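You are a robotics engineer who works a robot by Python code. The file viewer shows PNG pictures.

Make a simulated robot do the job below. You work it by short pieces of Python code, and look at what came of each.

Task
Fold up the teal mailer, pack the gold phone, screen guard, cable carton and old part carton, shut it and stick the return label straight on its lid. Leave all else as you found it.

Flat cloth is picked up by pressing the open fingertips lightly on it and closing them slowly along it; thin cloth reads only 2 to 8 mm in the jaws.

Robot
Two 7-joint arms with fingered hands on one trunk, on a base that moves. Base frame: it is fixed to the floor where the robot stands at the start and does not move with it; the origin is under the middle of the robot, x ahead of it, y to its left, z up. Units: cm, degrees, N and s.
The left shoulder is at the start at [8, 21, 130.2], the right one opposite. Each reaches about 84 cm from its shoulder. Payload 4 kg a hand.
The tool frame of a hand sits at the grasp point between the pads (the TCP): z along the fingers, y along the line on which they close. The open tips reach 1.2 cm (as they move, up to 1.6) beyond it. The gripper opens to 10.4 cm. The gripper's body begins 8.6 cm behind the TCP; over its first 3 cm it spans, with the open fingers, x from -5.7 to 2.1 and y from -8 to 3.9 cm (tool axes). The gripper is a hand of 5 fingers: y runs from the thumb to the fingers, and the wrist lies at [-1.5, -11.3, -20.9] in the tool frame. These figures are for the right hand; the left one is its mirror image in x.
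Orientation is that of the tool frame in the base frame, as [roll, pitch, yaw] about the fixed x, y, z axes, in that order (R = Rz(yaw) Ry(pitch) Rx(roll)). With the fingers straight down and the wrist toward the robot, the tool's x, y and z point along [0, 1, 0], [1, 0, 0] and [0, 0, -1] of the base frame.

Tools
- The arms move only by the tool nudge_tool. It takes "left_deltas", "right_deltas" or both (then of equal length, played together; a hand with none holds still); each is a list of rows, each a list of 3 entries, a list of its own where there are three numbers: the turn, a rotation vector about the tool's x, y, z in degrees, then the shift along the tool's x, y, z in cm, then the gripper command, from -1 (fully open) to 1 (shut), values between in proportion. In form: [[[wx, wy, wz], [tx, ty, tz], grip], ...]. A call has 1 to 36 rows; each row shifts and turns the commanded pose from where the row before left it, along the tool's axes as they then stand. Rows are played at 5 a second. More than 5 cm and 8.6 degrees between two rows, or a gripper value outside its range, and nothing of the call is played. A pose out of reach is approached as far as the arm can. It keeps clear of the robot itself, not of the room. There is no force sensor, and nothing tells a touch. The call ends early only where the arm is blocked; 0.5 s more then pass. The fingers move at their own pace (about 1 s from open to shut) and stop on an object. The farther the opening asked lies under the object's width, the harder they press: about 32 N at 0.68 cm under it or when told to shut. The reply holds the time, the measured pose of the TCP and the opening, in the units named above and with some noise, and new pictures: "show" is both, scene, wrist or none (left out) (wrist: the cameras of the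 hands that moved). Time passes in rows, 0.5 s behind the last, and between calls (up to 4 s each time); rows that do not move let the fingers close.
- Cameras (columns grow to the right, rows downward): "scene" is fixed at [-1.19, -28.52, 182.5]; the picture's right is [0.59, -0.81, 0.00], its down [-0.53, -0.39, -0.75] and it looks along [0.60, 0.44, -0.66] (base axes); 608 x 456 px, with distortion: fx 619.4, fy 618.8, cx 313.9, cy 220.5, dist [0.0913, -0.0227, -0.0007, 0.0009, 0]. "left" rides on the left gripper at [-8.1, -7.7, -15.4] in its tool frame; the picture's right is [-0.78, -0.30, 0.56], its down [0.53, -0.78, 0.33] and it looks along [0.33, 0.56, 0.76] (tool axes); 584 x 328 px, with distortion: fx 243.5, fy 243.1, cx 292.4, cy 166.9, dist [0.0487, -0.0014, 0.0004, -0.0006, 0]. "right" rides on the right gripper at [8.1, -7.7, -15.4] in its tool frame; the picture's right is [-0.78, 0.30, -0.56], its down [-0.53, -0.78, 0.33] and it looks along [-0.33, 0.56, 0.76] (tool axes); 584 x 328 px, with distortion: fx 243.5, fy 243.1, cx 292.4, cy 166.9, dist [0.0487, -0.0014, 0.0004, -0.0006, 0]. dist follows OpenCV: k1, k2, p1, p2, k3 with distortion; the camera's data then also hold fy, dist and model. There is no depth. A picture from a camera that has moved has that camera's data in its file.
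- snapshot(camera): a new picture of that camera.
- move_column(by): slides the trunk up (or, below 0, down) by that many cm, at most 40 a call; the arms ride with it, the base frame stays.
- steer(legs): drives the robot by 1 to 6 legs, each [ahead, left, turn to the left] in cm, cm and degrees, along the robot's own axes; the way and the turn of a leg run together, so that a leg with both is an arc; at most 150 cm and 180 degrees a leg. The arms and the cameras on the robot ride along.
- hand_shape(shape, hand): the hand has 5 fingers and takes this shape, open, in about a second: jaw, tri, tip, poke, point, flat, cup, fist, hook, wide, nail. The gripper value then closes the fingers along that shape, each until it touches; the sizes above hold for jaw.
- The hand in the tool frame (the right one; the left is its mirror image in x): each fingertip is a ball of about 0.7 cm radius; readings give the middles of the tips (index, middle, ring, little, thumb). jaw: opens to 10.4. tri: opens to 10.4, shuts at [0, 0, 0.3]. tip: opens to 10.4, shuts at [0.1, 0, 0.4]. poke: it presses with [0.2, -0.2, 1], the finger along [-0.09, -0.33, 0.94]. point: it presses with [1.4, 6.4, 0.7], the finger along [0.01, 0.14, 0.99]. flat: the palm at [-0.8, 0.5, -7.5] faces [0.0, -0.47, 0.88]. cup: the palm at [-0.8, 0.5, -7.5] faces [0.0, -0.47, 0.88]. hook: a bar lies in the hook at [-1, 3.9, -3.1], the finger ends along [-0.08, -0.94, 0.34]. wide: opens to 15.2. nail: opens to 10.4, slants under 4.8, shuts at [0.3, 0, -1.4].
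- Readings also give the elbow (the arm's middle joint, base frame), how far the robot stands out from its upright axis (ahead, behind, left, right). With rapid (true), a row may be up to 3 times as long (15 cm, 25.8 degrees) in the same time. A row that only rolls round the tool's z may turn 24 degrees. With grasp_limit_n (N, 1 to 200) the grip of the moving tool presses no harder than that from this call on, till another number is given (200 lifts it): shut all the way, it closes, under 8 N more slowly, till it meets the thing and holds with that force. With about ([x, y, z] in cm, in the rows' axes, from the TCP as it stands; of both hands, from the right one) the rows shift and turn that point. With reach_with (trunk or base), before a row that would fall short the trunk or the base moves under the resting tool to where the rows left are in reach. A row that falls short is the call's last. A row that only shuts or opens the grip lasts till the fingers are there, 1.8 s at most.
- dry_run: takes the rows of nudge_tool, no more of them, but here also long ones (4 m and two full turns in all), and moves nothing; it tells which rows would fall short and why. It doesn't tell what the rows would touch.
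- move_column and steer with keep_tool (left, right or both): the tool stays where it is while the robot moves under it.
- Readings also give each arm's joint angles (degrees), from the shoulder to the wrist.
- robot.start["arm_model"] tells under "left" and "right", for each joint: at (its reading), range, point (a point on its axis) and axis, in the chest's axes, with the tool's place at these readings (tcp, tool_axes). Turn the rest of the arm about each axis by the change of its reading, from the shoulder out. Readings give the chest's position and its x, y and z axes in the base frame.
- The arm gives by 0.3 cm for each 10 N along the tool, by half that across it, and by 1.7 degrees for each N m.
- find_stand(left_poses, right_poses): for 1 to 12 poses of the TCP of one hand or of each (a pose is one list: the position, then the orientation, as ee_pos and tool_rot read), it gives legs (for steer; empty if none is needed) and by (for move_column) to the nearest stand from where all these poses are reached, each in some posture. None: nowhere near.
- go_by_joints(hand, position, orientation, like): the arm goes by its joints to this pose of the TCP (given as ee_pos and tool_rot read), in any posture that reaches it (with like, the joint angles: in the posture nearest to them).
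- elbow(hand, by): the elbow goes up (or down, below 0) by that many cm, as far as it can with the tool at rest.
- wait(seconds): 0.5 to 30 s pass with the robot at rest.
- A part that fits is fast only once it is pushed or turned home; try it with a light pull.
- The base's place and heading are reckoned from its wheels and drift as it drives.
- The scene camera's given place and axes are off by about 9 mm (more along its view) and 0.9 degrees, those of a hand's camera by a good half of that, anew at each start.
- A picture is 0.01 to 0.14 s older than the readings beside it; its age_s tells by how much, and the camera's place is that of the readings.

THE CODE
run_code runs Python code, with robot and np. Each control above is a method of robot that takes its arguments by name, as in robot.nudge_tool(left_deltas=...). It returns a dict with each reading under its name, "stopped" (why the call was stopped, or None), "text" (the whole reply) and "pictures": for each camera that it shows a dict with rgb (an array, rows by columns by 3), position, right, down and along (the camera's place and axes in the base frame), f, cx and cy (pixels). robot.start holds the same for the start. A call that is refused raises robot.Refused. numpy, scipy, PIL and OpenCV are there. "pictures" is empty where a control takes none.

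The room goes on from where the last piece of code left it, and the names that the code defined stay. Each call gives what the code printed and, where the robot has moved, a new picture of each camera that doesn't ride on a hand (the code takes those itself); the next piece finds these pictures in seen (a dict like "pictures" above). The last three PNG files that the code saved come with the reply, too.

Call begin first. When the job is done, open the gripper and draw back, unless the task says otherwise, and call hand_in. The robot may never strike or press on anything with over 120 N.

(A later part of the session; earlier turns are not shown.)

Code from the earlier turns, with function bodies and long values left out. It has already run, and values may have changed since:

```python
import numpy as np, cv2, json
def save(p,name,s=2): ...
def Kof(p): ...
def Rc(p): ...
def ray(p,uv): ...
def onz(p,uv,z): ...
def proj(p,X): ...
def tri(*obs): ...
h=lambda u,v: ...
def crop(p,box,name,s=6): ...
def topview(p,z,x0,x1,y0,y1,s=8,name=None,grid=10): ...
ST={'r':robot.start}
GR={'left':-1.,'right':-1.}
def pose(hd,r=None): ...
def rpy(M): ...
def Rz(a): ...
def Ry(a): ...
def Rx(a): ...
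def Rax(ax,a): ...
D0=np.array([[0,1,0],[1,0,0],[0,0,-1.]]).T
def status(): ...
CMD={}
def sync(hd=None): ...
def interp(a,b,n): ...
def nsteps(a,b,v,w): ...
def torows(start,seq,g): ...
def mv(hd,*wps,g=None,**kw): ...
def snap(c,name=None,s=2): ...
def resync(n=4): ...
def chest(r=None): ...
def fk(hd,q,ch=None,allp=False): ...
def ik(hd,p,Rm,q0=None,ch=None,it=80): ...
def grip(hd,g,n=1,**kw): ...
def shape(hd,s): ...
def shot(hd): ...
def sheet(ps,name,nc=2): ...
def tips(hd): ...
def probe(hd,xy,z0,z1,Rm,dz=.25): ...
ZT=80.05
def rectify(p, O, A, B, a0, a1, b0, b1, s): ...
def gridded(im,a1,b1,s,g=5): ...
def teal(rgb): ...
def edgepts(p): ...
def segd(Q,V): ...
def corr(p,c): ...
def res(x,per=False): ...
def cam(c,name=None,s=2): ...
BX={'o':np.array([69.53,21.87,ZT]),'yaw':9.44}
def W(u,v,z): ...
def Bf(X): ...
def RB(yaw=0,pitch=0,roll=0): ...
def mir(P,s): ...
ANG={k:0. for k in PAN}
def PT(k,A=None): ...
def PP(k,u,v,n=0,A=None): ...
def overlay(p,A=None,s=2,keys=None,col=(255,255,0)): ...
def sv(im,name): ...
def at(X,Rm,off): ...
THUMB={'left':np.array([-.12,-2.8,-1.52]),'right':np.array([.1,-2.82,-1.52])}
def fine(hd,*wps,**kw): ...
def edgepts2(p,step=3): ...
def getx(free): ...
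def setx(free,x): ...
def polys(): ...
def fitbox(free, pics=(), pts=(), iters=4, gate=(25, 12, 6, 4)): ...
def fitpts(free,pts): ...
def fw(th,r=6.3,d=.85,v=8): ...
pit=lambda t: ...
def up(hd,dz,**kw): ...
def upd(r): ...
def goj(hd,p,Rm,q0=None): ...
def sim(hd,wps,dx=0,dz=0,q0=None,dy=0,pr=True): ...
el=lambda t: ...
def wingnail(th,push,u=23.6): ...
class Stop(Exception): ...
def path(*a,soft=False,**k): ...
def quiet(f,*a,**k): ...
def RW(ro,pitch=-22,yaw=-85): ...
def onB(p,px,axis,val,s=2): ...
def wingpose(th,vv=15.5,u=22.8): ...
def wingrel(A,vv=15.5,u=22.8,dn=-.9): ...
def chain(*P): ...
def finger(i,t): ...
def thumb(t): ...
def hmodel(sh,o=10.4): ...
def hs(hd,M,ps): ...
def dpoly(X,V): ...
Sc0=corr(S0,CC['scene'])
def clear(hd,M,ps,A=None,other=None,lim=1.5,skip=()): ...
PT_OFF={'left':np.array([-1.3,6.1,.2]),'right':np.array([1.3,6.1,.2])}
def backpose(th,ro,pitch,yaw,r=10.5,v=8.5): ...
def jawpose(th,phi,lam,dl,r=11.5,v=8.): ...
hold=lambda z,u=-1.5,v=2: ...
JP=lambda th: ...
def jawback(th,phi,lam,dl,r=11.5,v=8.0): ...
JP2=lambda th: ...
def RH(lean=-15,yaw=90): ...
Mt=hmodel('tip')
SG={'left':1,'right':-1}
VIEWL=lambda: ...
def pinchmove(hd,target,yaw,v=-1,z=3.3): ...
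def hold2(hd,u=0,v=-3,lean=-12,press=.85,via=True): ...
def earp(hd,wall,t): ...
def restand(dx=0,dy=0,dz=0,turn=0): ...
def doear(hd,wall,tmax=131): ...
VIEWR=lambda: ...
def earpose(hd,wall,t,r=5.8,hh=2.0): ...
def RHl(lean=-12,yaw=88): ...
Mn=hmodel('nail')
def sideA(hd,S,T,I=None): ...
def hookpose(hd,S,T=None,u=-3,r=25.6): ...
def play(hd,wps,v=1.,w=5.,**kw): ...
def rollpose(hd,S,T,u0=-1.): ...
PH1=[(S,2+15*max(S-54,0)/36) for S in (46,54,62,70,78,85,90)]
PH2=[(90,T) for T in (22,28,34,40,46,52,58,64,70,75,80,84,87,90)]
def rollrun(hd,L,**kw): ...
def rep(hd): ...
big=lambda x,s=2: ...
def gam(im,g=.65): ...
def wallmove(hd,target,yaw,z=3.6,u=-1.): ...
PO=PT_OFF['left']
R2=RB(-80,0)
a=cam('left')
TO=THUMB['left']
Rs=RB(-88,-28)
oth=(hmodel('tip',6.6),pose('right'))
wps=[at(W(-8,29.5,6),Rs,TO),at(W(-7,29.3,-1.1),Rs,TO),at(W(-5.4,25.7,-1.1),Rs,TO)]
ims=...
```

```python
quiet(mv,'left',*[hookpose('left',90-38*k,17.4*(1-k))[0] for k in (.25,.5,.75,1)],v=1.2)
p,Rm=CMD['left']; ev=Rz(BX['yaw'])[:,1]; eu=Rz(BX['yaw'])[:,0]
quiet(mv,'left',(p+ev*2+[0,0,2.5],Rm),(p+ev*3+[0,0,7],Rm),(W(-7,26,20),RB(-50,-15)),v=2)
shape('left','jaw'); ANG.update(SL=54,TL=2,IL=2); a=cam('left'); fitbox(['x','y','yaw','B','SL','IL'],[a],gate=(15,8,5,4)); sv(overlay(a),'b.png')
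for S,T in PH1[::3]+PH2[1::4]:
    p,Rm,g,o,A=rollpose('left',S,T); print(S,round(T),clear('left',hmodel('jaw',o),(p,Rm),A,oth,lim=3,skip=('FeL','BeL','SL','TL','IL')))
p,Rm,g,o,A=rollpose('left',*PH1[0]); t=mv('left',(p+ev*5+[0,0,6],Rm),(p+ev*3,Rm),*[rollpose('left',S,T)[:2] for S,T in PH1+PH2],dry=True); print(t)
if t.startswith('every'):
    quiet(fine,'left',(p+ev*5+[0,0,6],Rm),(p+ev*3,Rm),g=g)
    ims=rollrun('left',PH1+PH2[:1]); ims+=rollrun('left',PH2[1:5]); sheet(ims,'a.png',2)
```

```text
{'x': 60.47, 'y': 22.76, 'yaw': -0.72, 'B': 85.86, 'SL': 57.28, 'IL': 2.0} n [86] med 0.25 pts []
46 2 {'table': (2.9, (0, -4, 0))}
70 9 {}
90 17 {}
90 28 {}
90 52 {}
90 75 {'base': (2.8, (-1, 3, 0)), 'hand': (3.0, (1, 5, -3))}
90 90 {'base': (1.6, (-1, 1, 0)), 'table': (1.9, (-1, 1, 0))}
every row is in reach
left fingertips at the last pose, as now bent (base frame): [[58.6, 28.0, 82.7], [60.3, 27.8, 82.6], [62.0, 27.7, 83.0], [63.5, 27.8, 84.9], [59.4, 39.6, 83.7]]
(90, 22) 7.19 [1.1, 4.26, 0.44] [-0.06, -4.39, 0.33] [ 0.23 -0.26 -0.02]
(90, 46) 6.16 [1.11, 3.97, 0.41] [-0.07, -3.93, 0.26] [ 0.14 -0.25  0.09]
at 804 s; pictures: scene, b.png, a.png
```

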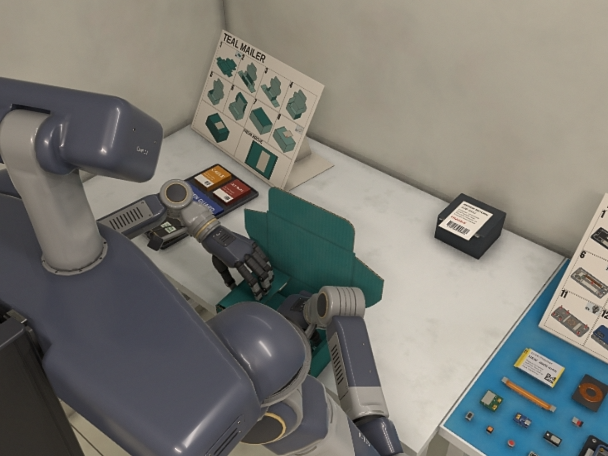

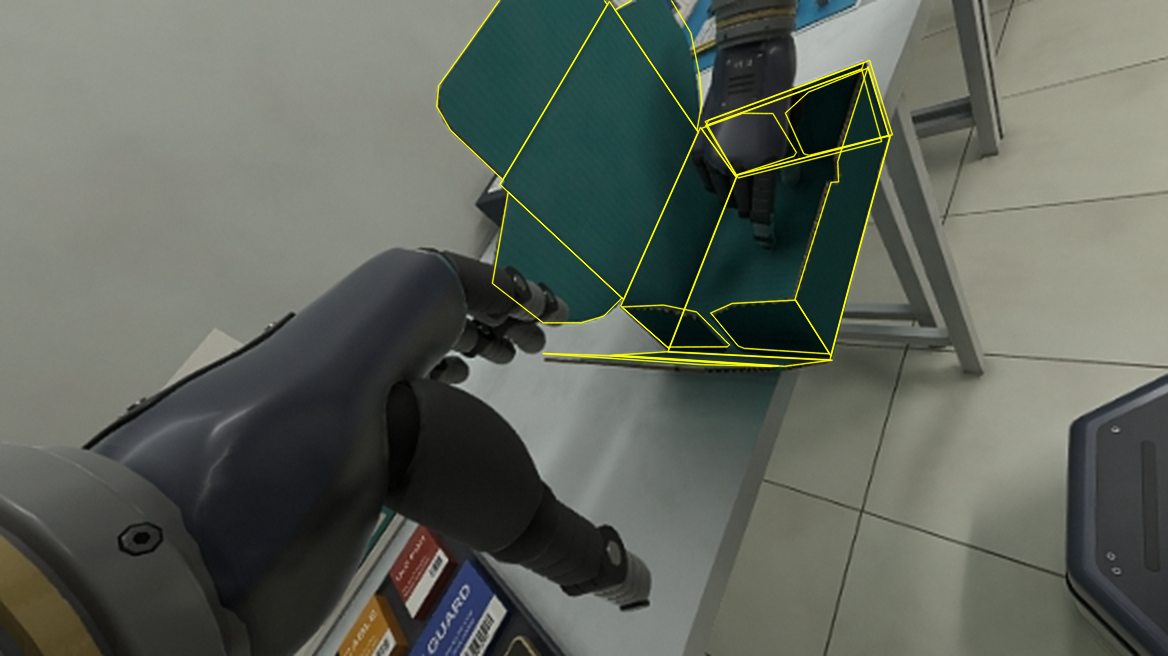

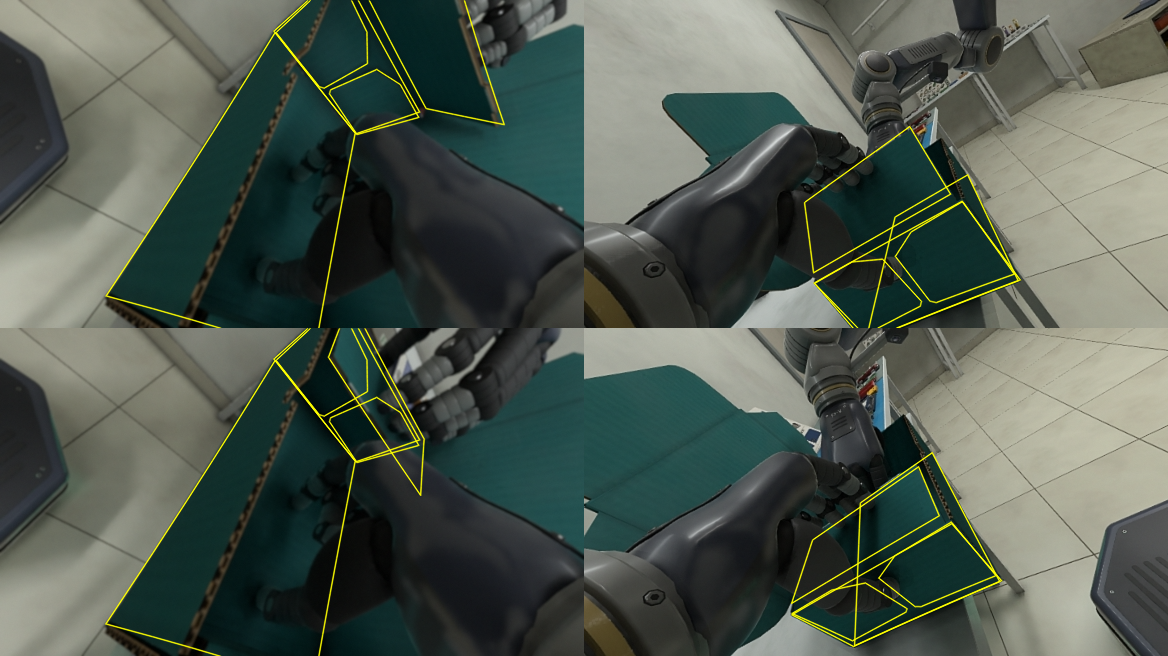

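```python
ims=rollrun('left',PH2[5:9],v=.7); ims+=rollrun('left',PH2[9:11],v=.7)
p80=CMD['left'][0]; p,Rm=rollpose('left',90,90)[:2]; p=np.r_[p[:2],p80[2]]; 
play('left',[(p+[0,0,0],Rm,GR['left'])],v=.4); grip('left',1,1,grasp_limit_n=22); rep('left')
for dt in (6,12,15,8,0,-6,0):
    quiet(mv,'left',(p,Rax(eu,-dt)@Rm),w=3); rep('left')
sheet(ims,'a.png',2)
```

```text
(90, 70) 4.76 [1.13, 3.21, 0.33] [-0.02, -2.86, 0.33] [ 0.27 -0.21  0.1 ]
(90, 80) 3.14 [1.1, 2.15, 0.13] [0.02, -1.77, 0.09] [ 0.27 -0.03  0.2 ]
open 2.13 [1.1, 1.97, 0.4] [0.05, -1.33, 0.18] [ 0.16  8.98  3.14 -0.89 12.25  3.61] [ 0.31 -0.21 -0.04]
open 2.06 [1.06, 1.94, 0.29] [-0.07, -1.29, 0.18] [ 0.07  8.9   3.55 -1.07 12.13  3.56] [ 0.25 -0.27  0.05]
open 2.01 [1.02, 1.85, 0.35] [-0.01, -1.16, 0.22] [ 0.06  9.18  3.59 -0.97 12.18  3.33] [ 0.29 -0.06 -0.03]
open 2.01 [1.07, 1.91, 0.3] [-0.01, -1.16, 0.22] [ 0.13  9.14  3.78 -0.95 12.17  3.31] [ 0.31 -0.05  0.  ]
open 1.98 [1.14, 1.78, 0.36] [-0.04, -1.21, 0.15] [ 0.21  9.12  3.56 -0.99 12.11  3.57] [ 0.31 -0.21  0.07]
open 1.99 [1.02, 1.69, 0.2] [-0.04, -1.31, 0.15] [ 0.04  9.18  3.3  -1.02 12.17  3.55] [ 0.27 -0.27 -0.12]
open 1.85 [1.09, 1.66, 0.28] [0.0, -1.29, 0.26] [ 0.09  9.31  3.21 -1.   12.22  3.72] [ 0.25 -0.22  0.03]
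open 1.8 [1.07, 1.78, 0.29] [0.05, -1.38, 0.22] [ 0.01  9.23  3.31 -1.01 12.38  3.58] [ 0.19 -0.13 -0.02]
at 816 s; pictures: scene, a.png
```

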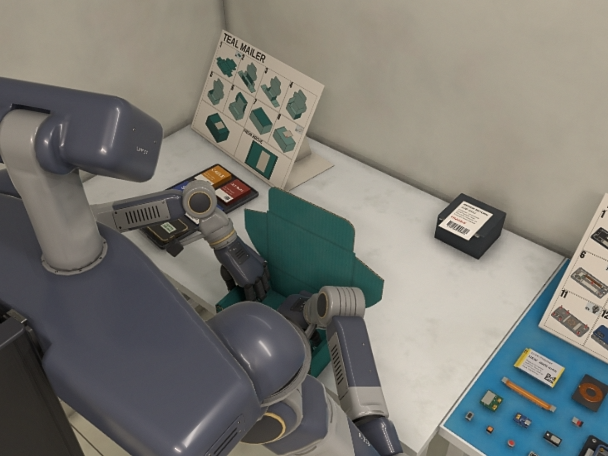

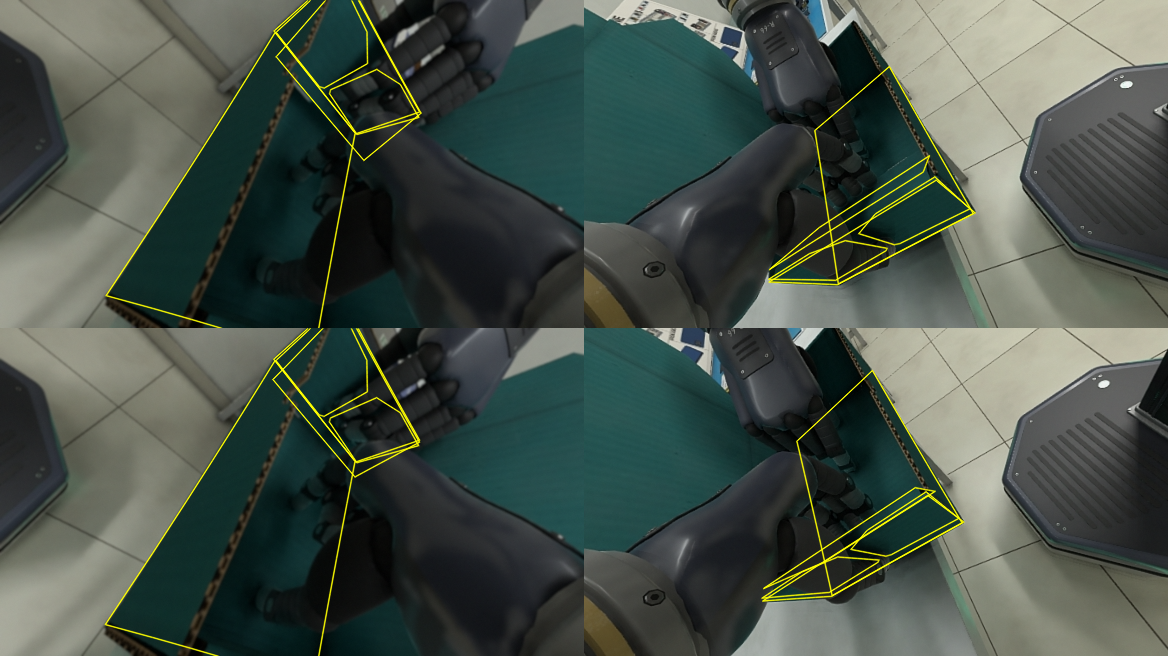

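```python
grip('left',1,2,grasp_limit_n=32); rep('left')
p=p+ev*.25
for dt in (6,12,16,8,0,-6,0):
    quiet(mv,'left',(p,Rax(eu,-dt)@Rm),w=3); rep('left')
```

```text
open 1.48 [1.03, 1.4, 0.25] [-0.02, -0.97, 0.1] [ 0.01  9.8   3.33 -1.05 12.14  3.65] [ 0.23  0.05 -0.05]
open 1.08 [1.18, 1.36, 0.27] [-0.05, -0.52, 0.09] [ 0.14  9.82  3.41 -1.1  11.7   3.54] [ 0.21 -0.19 -0.09]
open 1.06 [1.13, 1.33, 0.26] [-0.05, -0.52, 0.09] [ 0.2   9.78  3.54 -0.98 11.63  3.46] [ 0.32 -0.24 -0.11]
open 1.06 [1.13, 1.33, 0.26] [0.07, -0.53, 0.07] [ 0.18  9.79  3.6  -0.88 11.66  3.42] [ 0.3  -0.22 -0.14]
open 1.06 [1.15, 1.3, 0.34] [0.14, -0.59, 0.12] [ 0.2   9.77  3.39 -0.81 11.67  3.49] [ 0.3  -0.28 -0.08]
open 1.07 [1.15, 1.3, 0.34] [0.04, -0.56, 0.14] [ 0.13  9.84  3.32 -0.98 11.68  3.65] [ 0.23 -0.26  0.02]
open 1.08 [1.15, 1.3, 0.34] [0.11, -0.72, 0.29] [ 0.12  9.84  3.22 -0.92 11.82  3.62] [ 0.22 -0.31  0.05]
open 1.08 [1.15, 1.3, 0.34] [0.1, -0.58, 0.07] [ 0.11  9.85  3.31 -0.94 11.7   3.73] [ 0.21 -0.25  0.02]
at 823 s; pictures: scene
```

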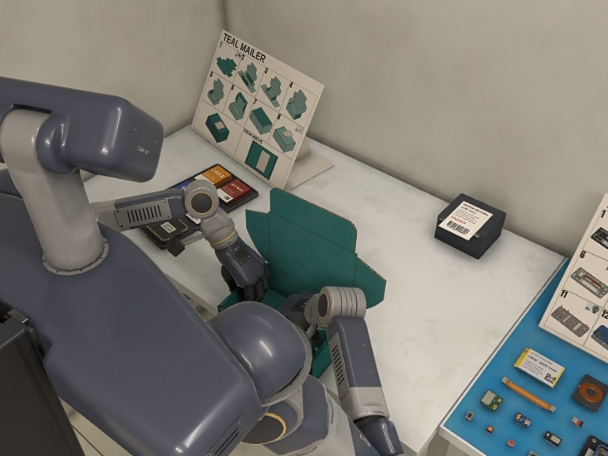

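```python
grip('left',.3,2); p,Rm=CMD['left']; quiet(mv,'left',(p+[0,0,8],Rm),v=1.5); quiet(mv,'left',(W(-4,22,15),RB(-60,-5)),v=2)
up('right',2.5,v=.8); quiet(mv,'right',(W(-1.5,-5,12),RH(-12,80)),(W(-4,-22,15),RB(60,-5)),v=2)
ANG.update(SL=89,TL=90,IL=90,FeL=90,BeL=90); a=cam('left'); b=cam('right'); fitbox(['x','y','yaw','B','lid','WL','WR'],[a,b],gate=(15,8,5,4))
sheet([gam(overlay(a,keys=['SL','TL','IL','SR','TR','IR','F'])),gam(big(a))],'a.png',1); sv(gam(big(b)),'b.png')
```

```text
right at [60.54 18.73 83.04] err [ 0.15  0.11 -0.11] ang 0.4 open 7.01
{'x': 60.47, 'y': 22.21, 'yaw': 0.09, 'B': 86.12, 'lid': 1.1, 'WL': -0.48, 'WR': 7.14} n [92, 106] med 0.42 pts []
at 832 s; pictures: scene, a.png, b.png
```

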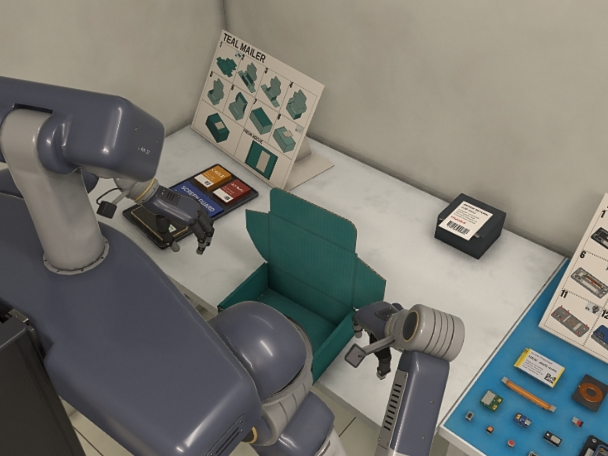

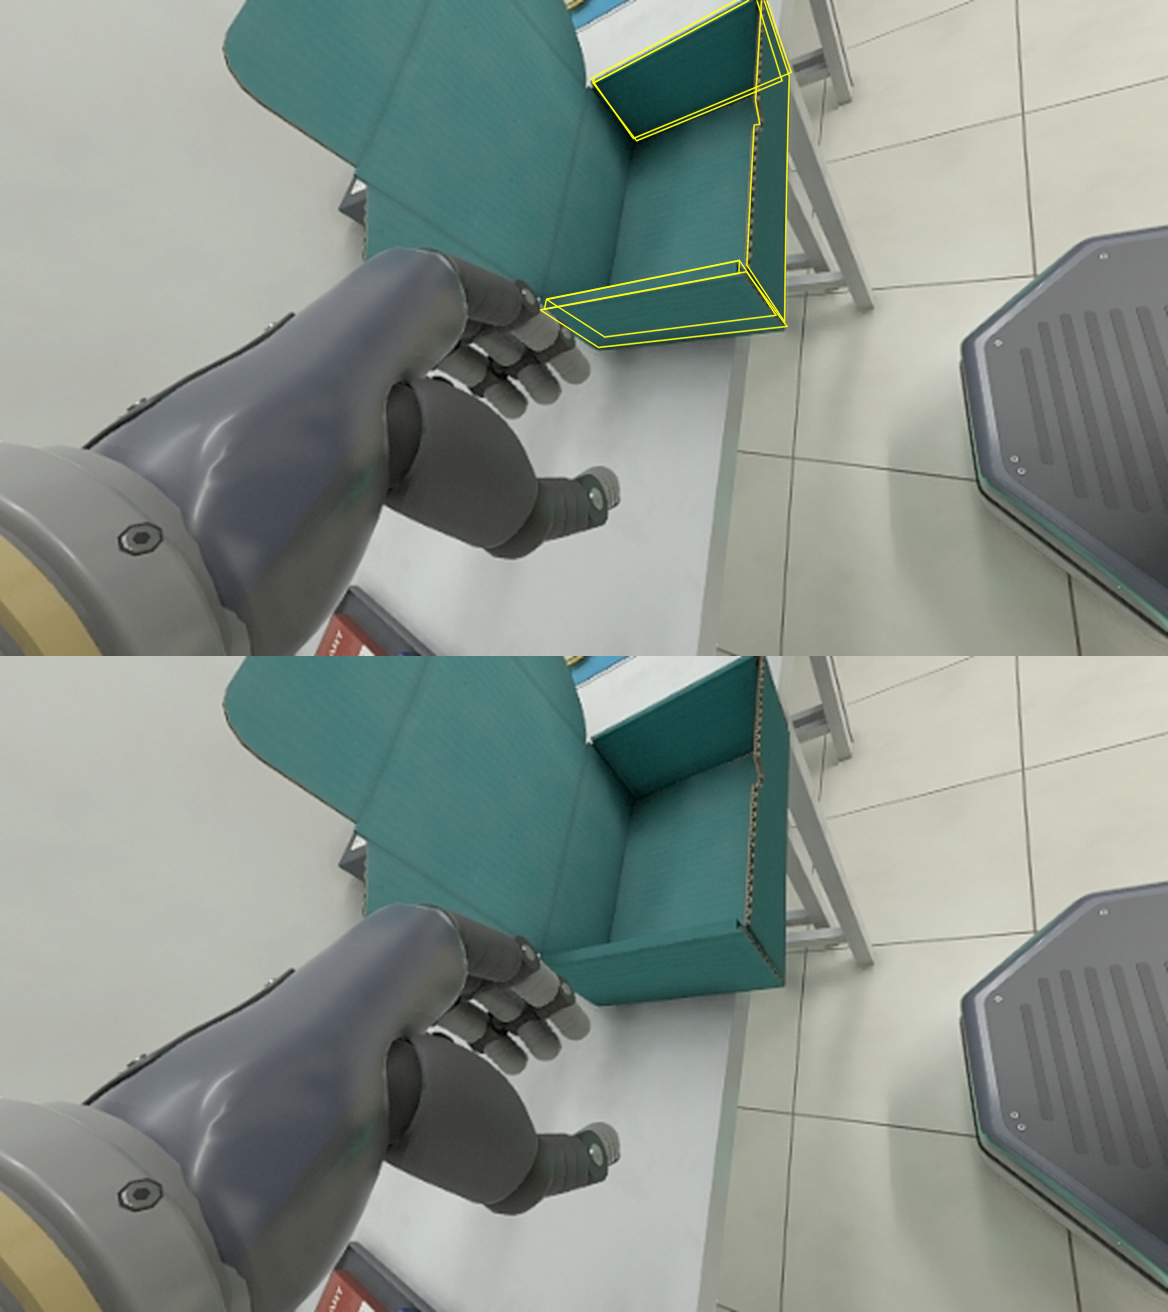

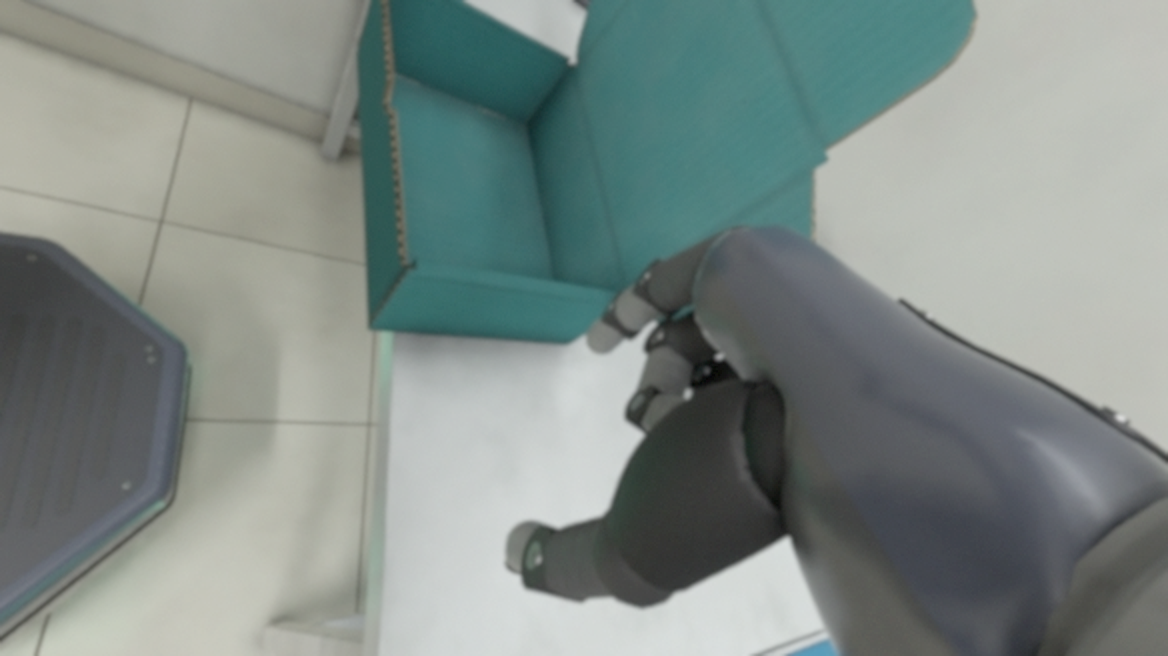

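```python
grip('right',-1,1)
Rr=RH(-32,90)
for ps in ((W(-1,0,11),RH(-12,90)),(W(2,0,4),RH(-20,90)),(W(6,0,2),Rr),(W(6.6,0,2),Rr)): print(clear('right',Mt,ps,lim=1.5))
quiet(mv,'left',(W(-4,28,17),RB(-60,-5)))
quiet(mv,'right',(W(-1,-3,13),RH(-12,85)),(W(-1,0,11),RH(-12,90)),(W(2,0,4),RH(-20,90)),(W(5.5,0,2),Rr),v=2)
quiet(mv,'right',(W(6.5+7,0,2),Rr),v=1); BX['o']=W(7,0,0)
quiet(mv,'right',(W(3,0,3),RH(-25,90)),(W(-1,0,11),RH(-12,90)),(W(-6,-18,16),RB(50,0)),v=2)
a=cam('left'); b=cam('right'); fitbox(['x','y','yaw','B','lid','WL','WR'],[a,b],gate=(15,8,5,4)); sv(overlay(a),'a.png')
```

```text
{}
{}
{'base': (0.7, (0, 6, 0)), 'F': (1.2, (8, -8, -15)), 'B': (0.4, (-4, 1, -5)), 'lid': (0.1, (-4, 2, -5)), 'table': (1.0, (0, 6, 0))}
{'base': (0.7, (0, 6, 0)), 'F': (1.0, (8, -8, -15)), 'B': (-0.2, (0, -6, 0)), 'lid': (-0.5, (-4, 2, -5)), 'table': (1.0, (0, 6, 0))}
{'x': 68.46, 'y': 23.12, 'yaw': -6.86, 'B': 85.12, 'lid': 3.14, 'WL': -0.49, 'WR': 11.45} n [62, 103] med 0.29 pts []
at 849 s; pictures: scene, a.png
```

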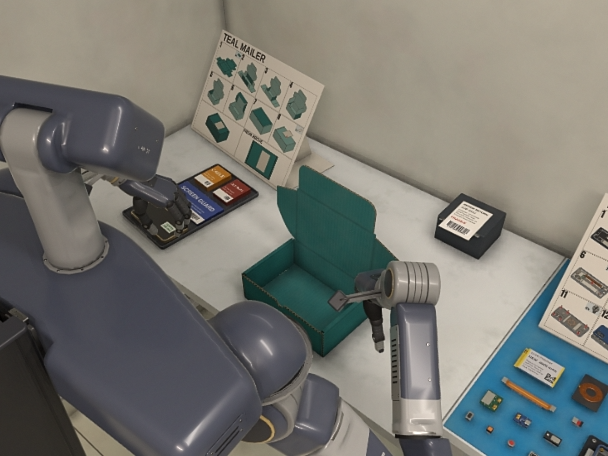

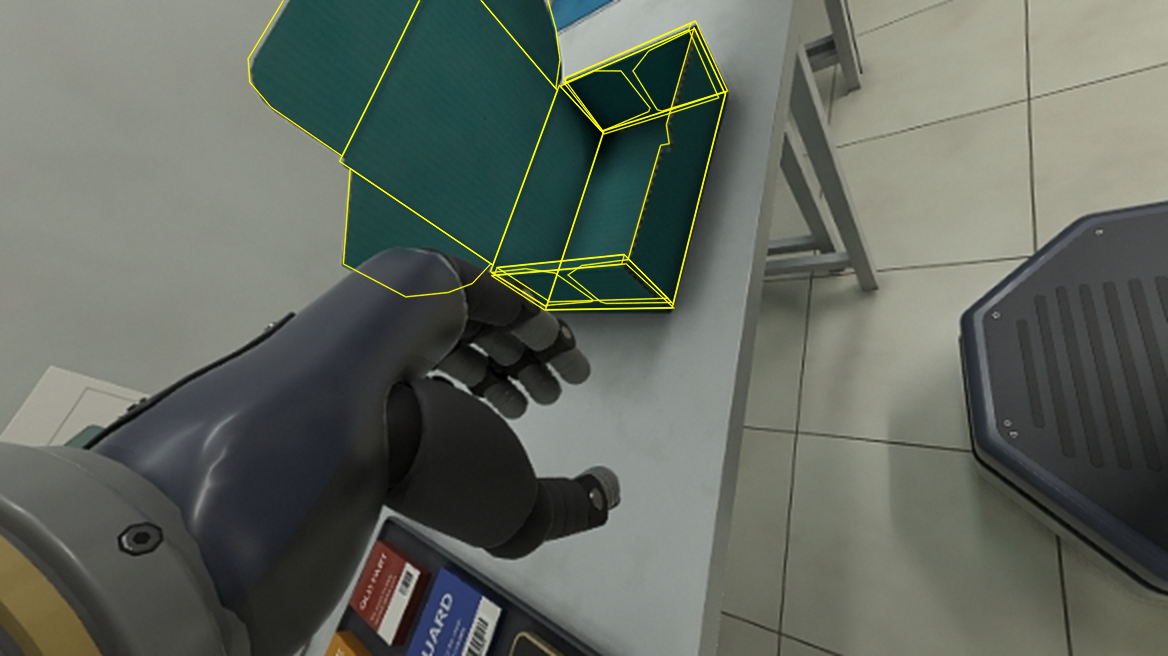

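```python
quiet(mv,'right',([58,-16,101],Rz(30)@D0)); quiet(mv,'left',([62,50,101],Rz(-30)@D0)); grip('left',-1,1)
upd(robot.move_column(by=5)); upd(robot.steer(legs=[[3,20,0]])); resync(2); status()
TV=[]
for p,Rm in [([80,76,94],Rz(-30)@D0),([70,74,93],Rz(-25)@D0),([90,73,93],Rz(-20)@D0),([76,68,92],Rz(15)@Rx(-15)@D0),([78,72,91],Rz(-70)@Ry(-15)@D0)]:
    quiet(mv,'left',(p,Rm)); upd(robot.wait(seconds=.5)); TV.append(cam('left'))
sheet([big(x) for x in TV[:2]],'a.png',1); sheet([big(x) for x in TV[2:4]],'b.png',1); save(TV[4],'c.png')
```

```text
left [65.01, 70.53, 105.94] [179.8, 0.1, 60.5] jaw open 9.66 q [82.8, 69.7, -71.0, 114.8, 80.4, -77.9, -3.4] elb [32.11, 91.05, 113.76]
right [61.16, 4.81, 105.86] [179.9, 0.2, 120.3] tip open 9.49 q [90.2, 56.5, -55.7, 109.3, 80.5, -95.6, -24.4] elb [29.06, -3.38, 107.35]
base [22.32, 42.31, -0.0] chest [22.77, 42.01, 124.82] t 865.5
at 881 s; pictures: scene, a.png, b.png, c.png
```

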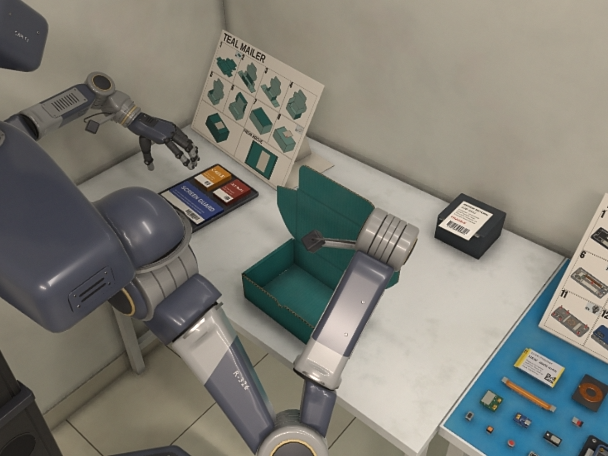

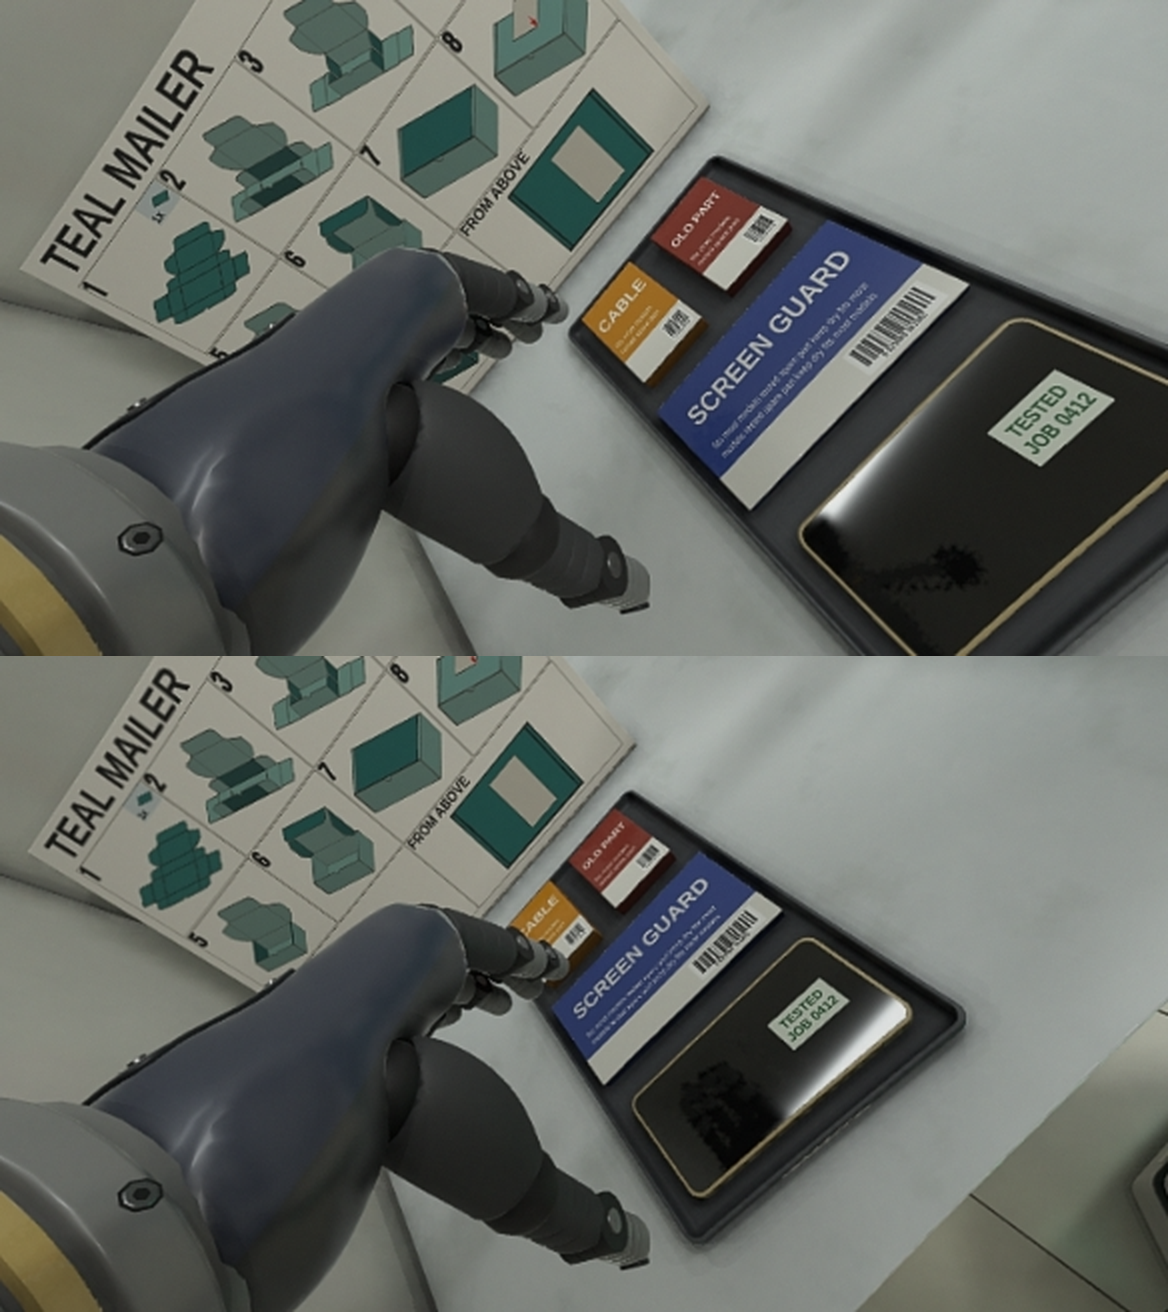

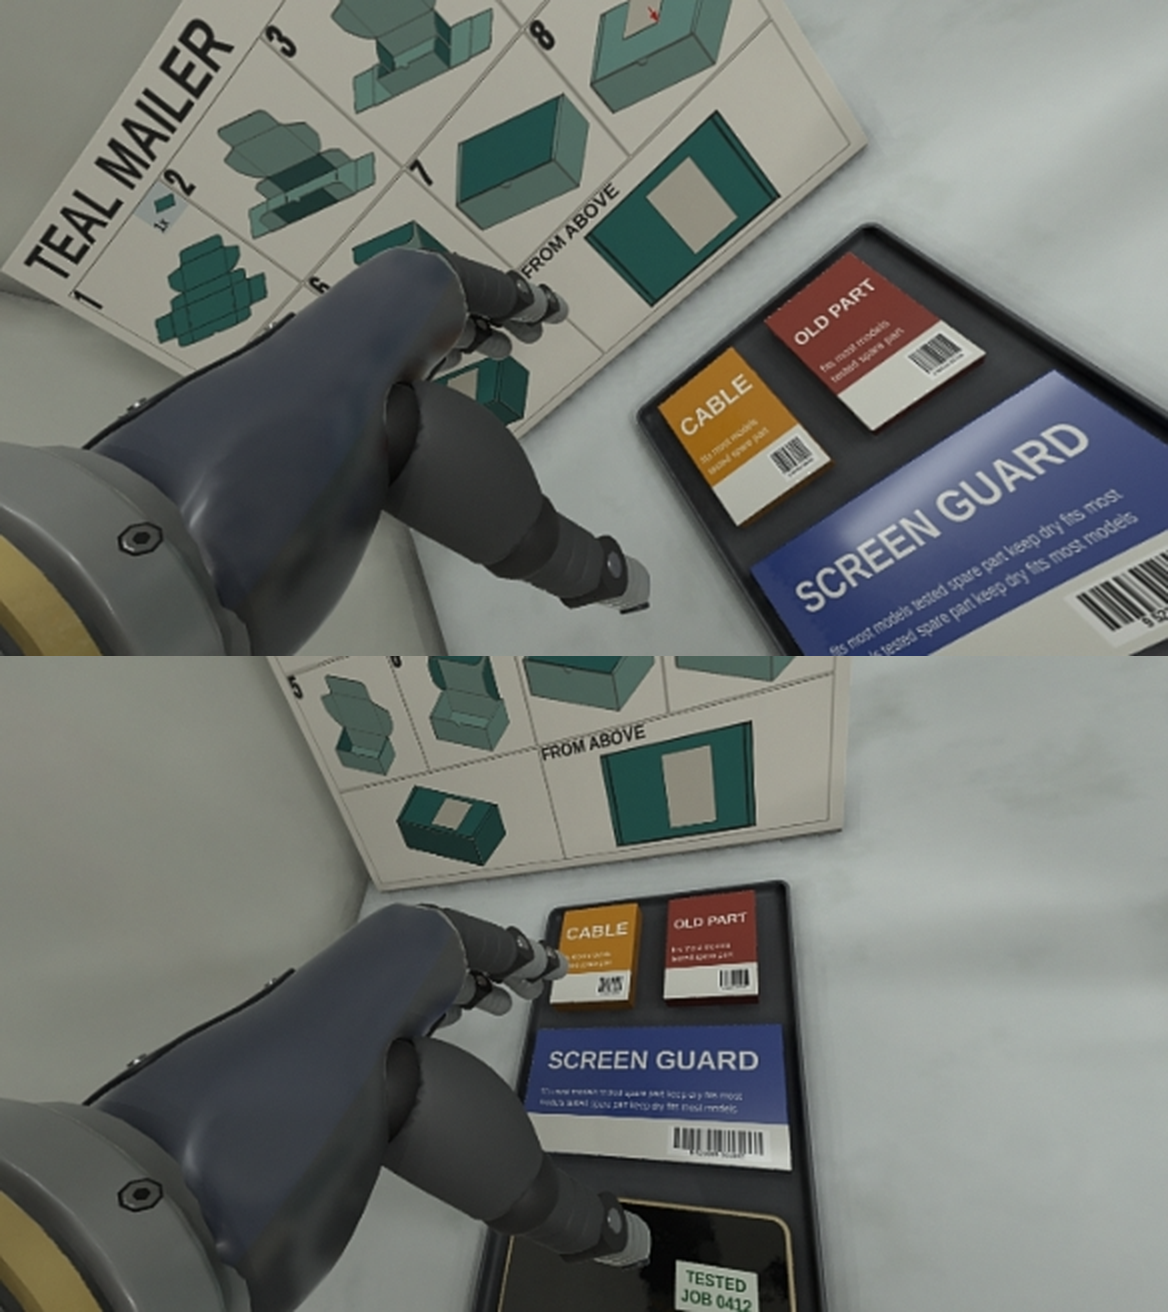

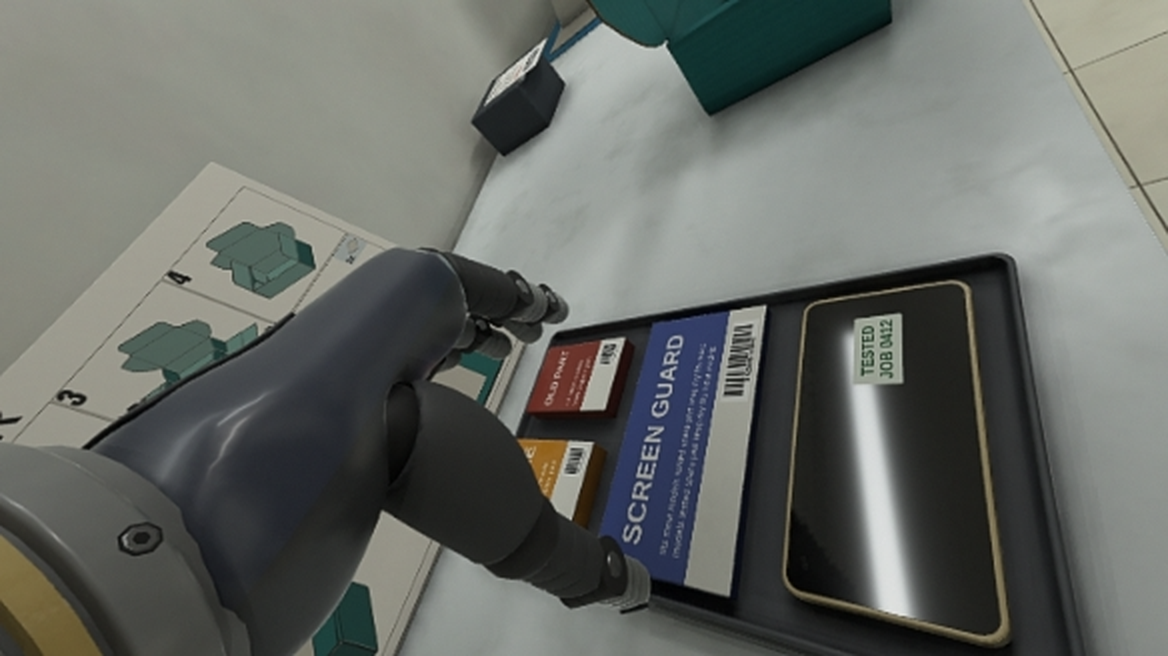

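```python
status()
def T_(*o): X,e=tri(*[(TV[i],h(u,v)) for i,u,v in o]); return X,e
pts={'guard FR':[(0,969,286),(1,783,911-656),(3,792,1170-656),(4,767,305)],'guard FL':[(0,752,509),(1,606,1084-656),(4,730,597)],'guard BR':[(0,828,221),(1,703,852-656),(2,1054,369),(3,782,1023-656),(4,652,323)],'guard BL':[(0,658,413),(2,749,569),(3,540,1027-656)],
'old FR':[(0,791,224),(2,985,352),(3,757,995-656),(4,625,338)],'old FL':[(0,727,288),(2,872,430),(3,664,998-656),(4,604,411)],'old BR':[(0,712,176),(2,851,251),(3,755,891-656)],'old BL':[(0,650,236),(2,765,318),(3,668,898-656),(4,527,412)],
'cab FR':[(0,702,318),(2,831,459),(3,628,1002-656),(4,593,442)],'cab FL':[(0,645,382),(2,737,524),(3,549,1004-656)],'cab BR':[(0,630,261),(2,730,346),(3,637,903-656)],'cab BL':[(0,581,322),(2,658,402),(3,567,909-656)],
'stick a':[(0,1057,369),(1,820,978-656),(4,853,318)],'stick b':[(0,1038,466),(1,793,1050-656),(4,903,383)],'tray FR':[(1,964,1018-656),(4,1008,255)],'tray BR':[(0,712,156),(2,868,223),(3,787,881-656)]}
PX={}
for k,o in pts.items(): PX[k],e=T_(*o); print(k,PX[k],e)
print(onz(Sc0,h(130,385),ZT),onz(Sc0,h(375,250),ZT))
```

```text
left [78.05, 71.76, 91.04] [165.0, 0.1, 20.1] jaw open 9.66 q [55.3, 60.6, -70.1, 51.7, 107.2, -77.6, -85.6] elb [43.71, 85.4, 109.34]
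right [61.06, 4.8, 105.81] [179.9, 0.2, 120.3] tip open 9.49 q [90.3, 56.5, -55.6, 109.4, 80.6, -95.7, -24.4] elb [28.97, -3.45, 107.31]
base [22.32, 42.31, -0.0] chest [23.03, 41.98, 124.75] t 880.5
guard FR [73.46 60.18 80.88] [0.02, 0.1, 0.14, 0.09]
guard FL [76.55 75.78 80.61] [0.04, 0.04, 0.05]
guard BR [81.46 58.6  80.9 ] [0.05, 0.29, 0.08, 0.21, 0.13]
guard BL [84.51 74.31 81.08] [0.15, 0.11, 0.23]
old FR [83.42 59.56 81.46] [0.22, 0.11, 0.12, 0.04]
old FL [84.57 65.13 81.57] [0.14, 0.04, 0.08, 0.09]
old BR [90.96 57.9  81.58] [0.45, 0.21, 0.25]
old BL [92.4  63.6  81.64] [0.09, 0.12, 0.22, 0.19]
cab FR [84.86 67.49 81.81] [0.02, 0.07, 0.08, 0.03]
cab FL [85.97 73.09 81.9 ] [0.06, 0.07, 0.08]
cab BR [92.71 65.97 81.89] [0.07, 0.05, 0.04]
cab BL [94.48 71.68 81.12] [0.15, 0.17, 0.15]
stick a [69.08 62.86 81.07] [0.02, 0.06, 0.05]
stick b [67.88 67.04 81.04] [0.05, 0.01, 0.05]
tray FR [62.76 61.59 80.95] [0.01, 0.01]
tray BR [91.87 55.91 80.92] [0.09, 0.07, 0.07]
[63.34 96.8  80.05] [104.88  93.95  80.05]
at 881 s; pictures: none, as the robot has not moved
```

```python
TY=-11.2; Rt=Rz(TY); TO_=np.array([78.,67.,0])
def TW(a,b,z): return TO_+Rt@np.array([a,b,0])+[0,0,z]
def Tf(X): return (np.array(X)-TO_)@Rt
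for k in PX: print(k,Tf(PX[k]))
ims=[gridded(rectify(TV[i],TW(0,0,81.05),Rt[:,0],Rt[:,1],-17,19,-10,10,28),19,10,28,1) for i in (1,4)]
sv(gam(np.hstack(ims),.75),'a.png')
```

```text
guard FR [-3.13 -7.57 80.88]
guard FL [-3.13  8.33 80.61]
guard BR [ 5.03 -7.56 80.9 ]
guard BL [ 4.96  8.44 81.08]
old FR [ 6.77 -6.24 81.46]
old FL [ 6.8  -0.56 81.57]
old BR [14.48 -6.41 81.58]
old BL [14.79 -0.53 81.64]
cab FR [ 6.63  1.81 81.81]
cab FL [ 6.63  7.52 81.9 ]
cab BR [14.63  1.85 81.89]
cab BL [15.25  7.79 81.12]
stick a [-7.94 -5.79 81.07]
stick b [-9.94 -1.93 81.04]
tray FR [-13.9   -8.26  80.95]
tray BR [15.76 -8.18 80.92]
at 881 s; pictures: a.png
```

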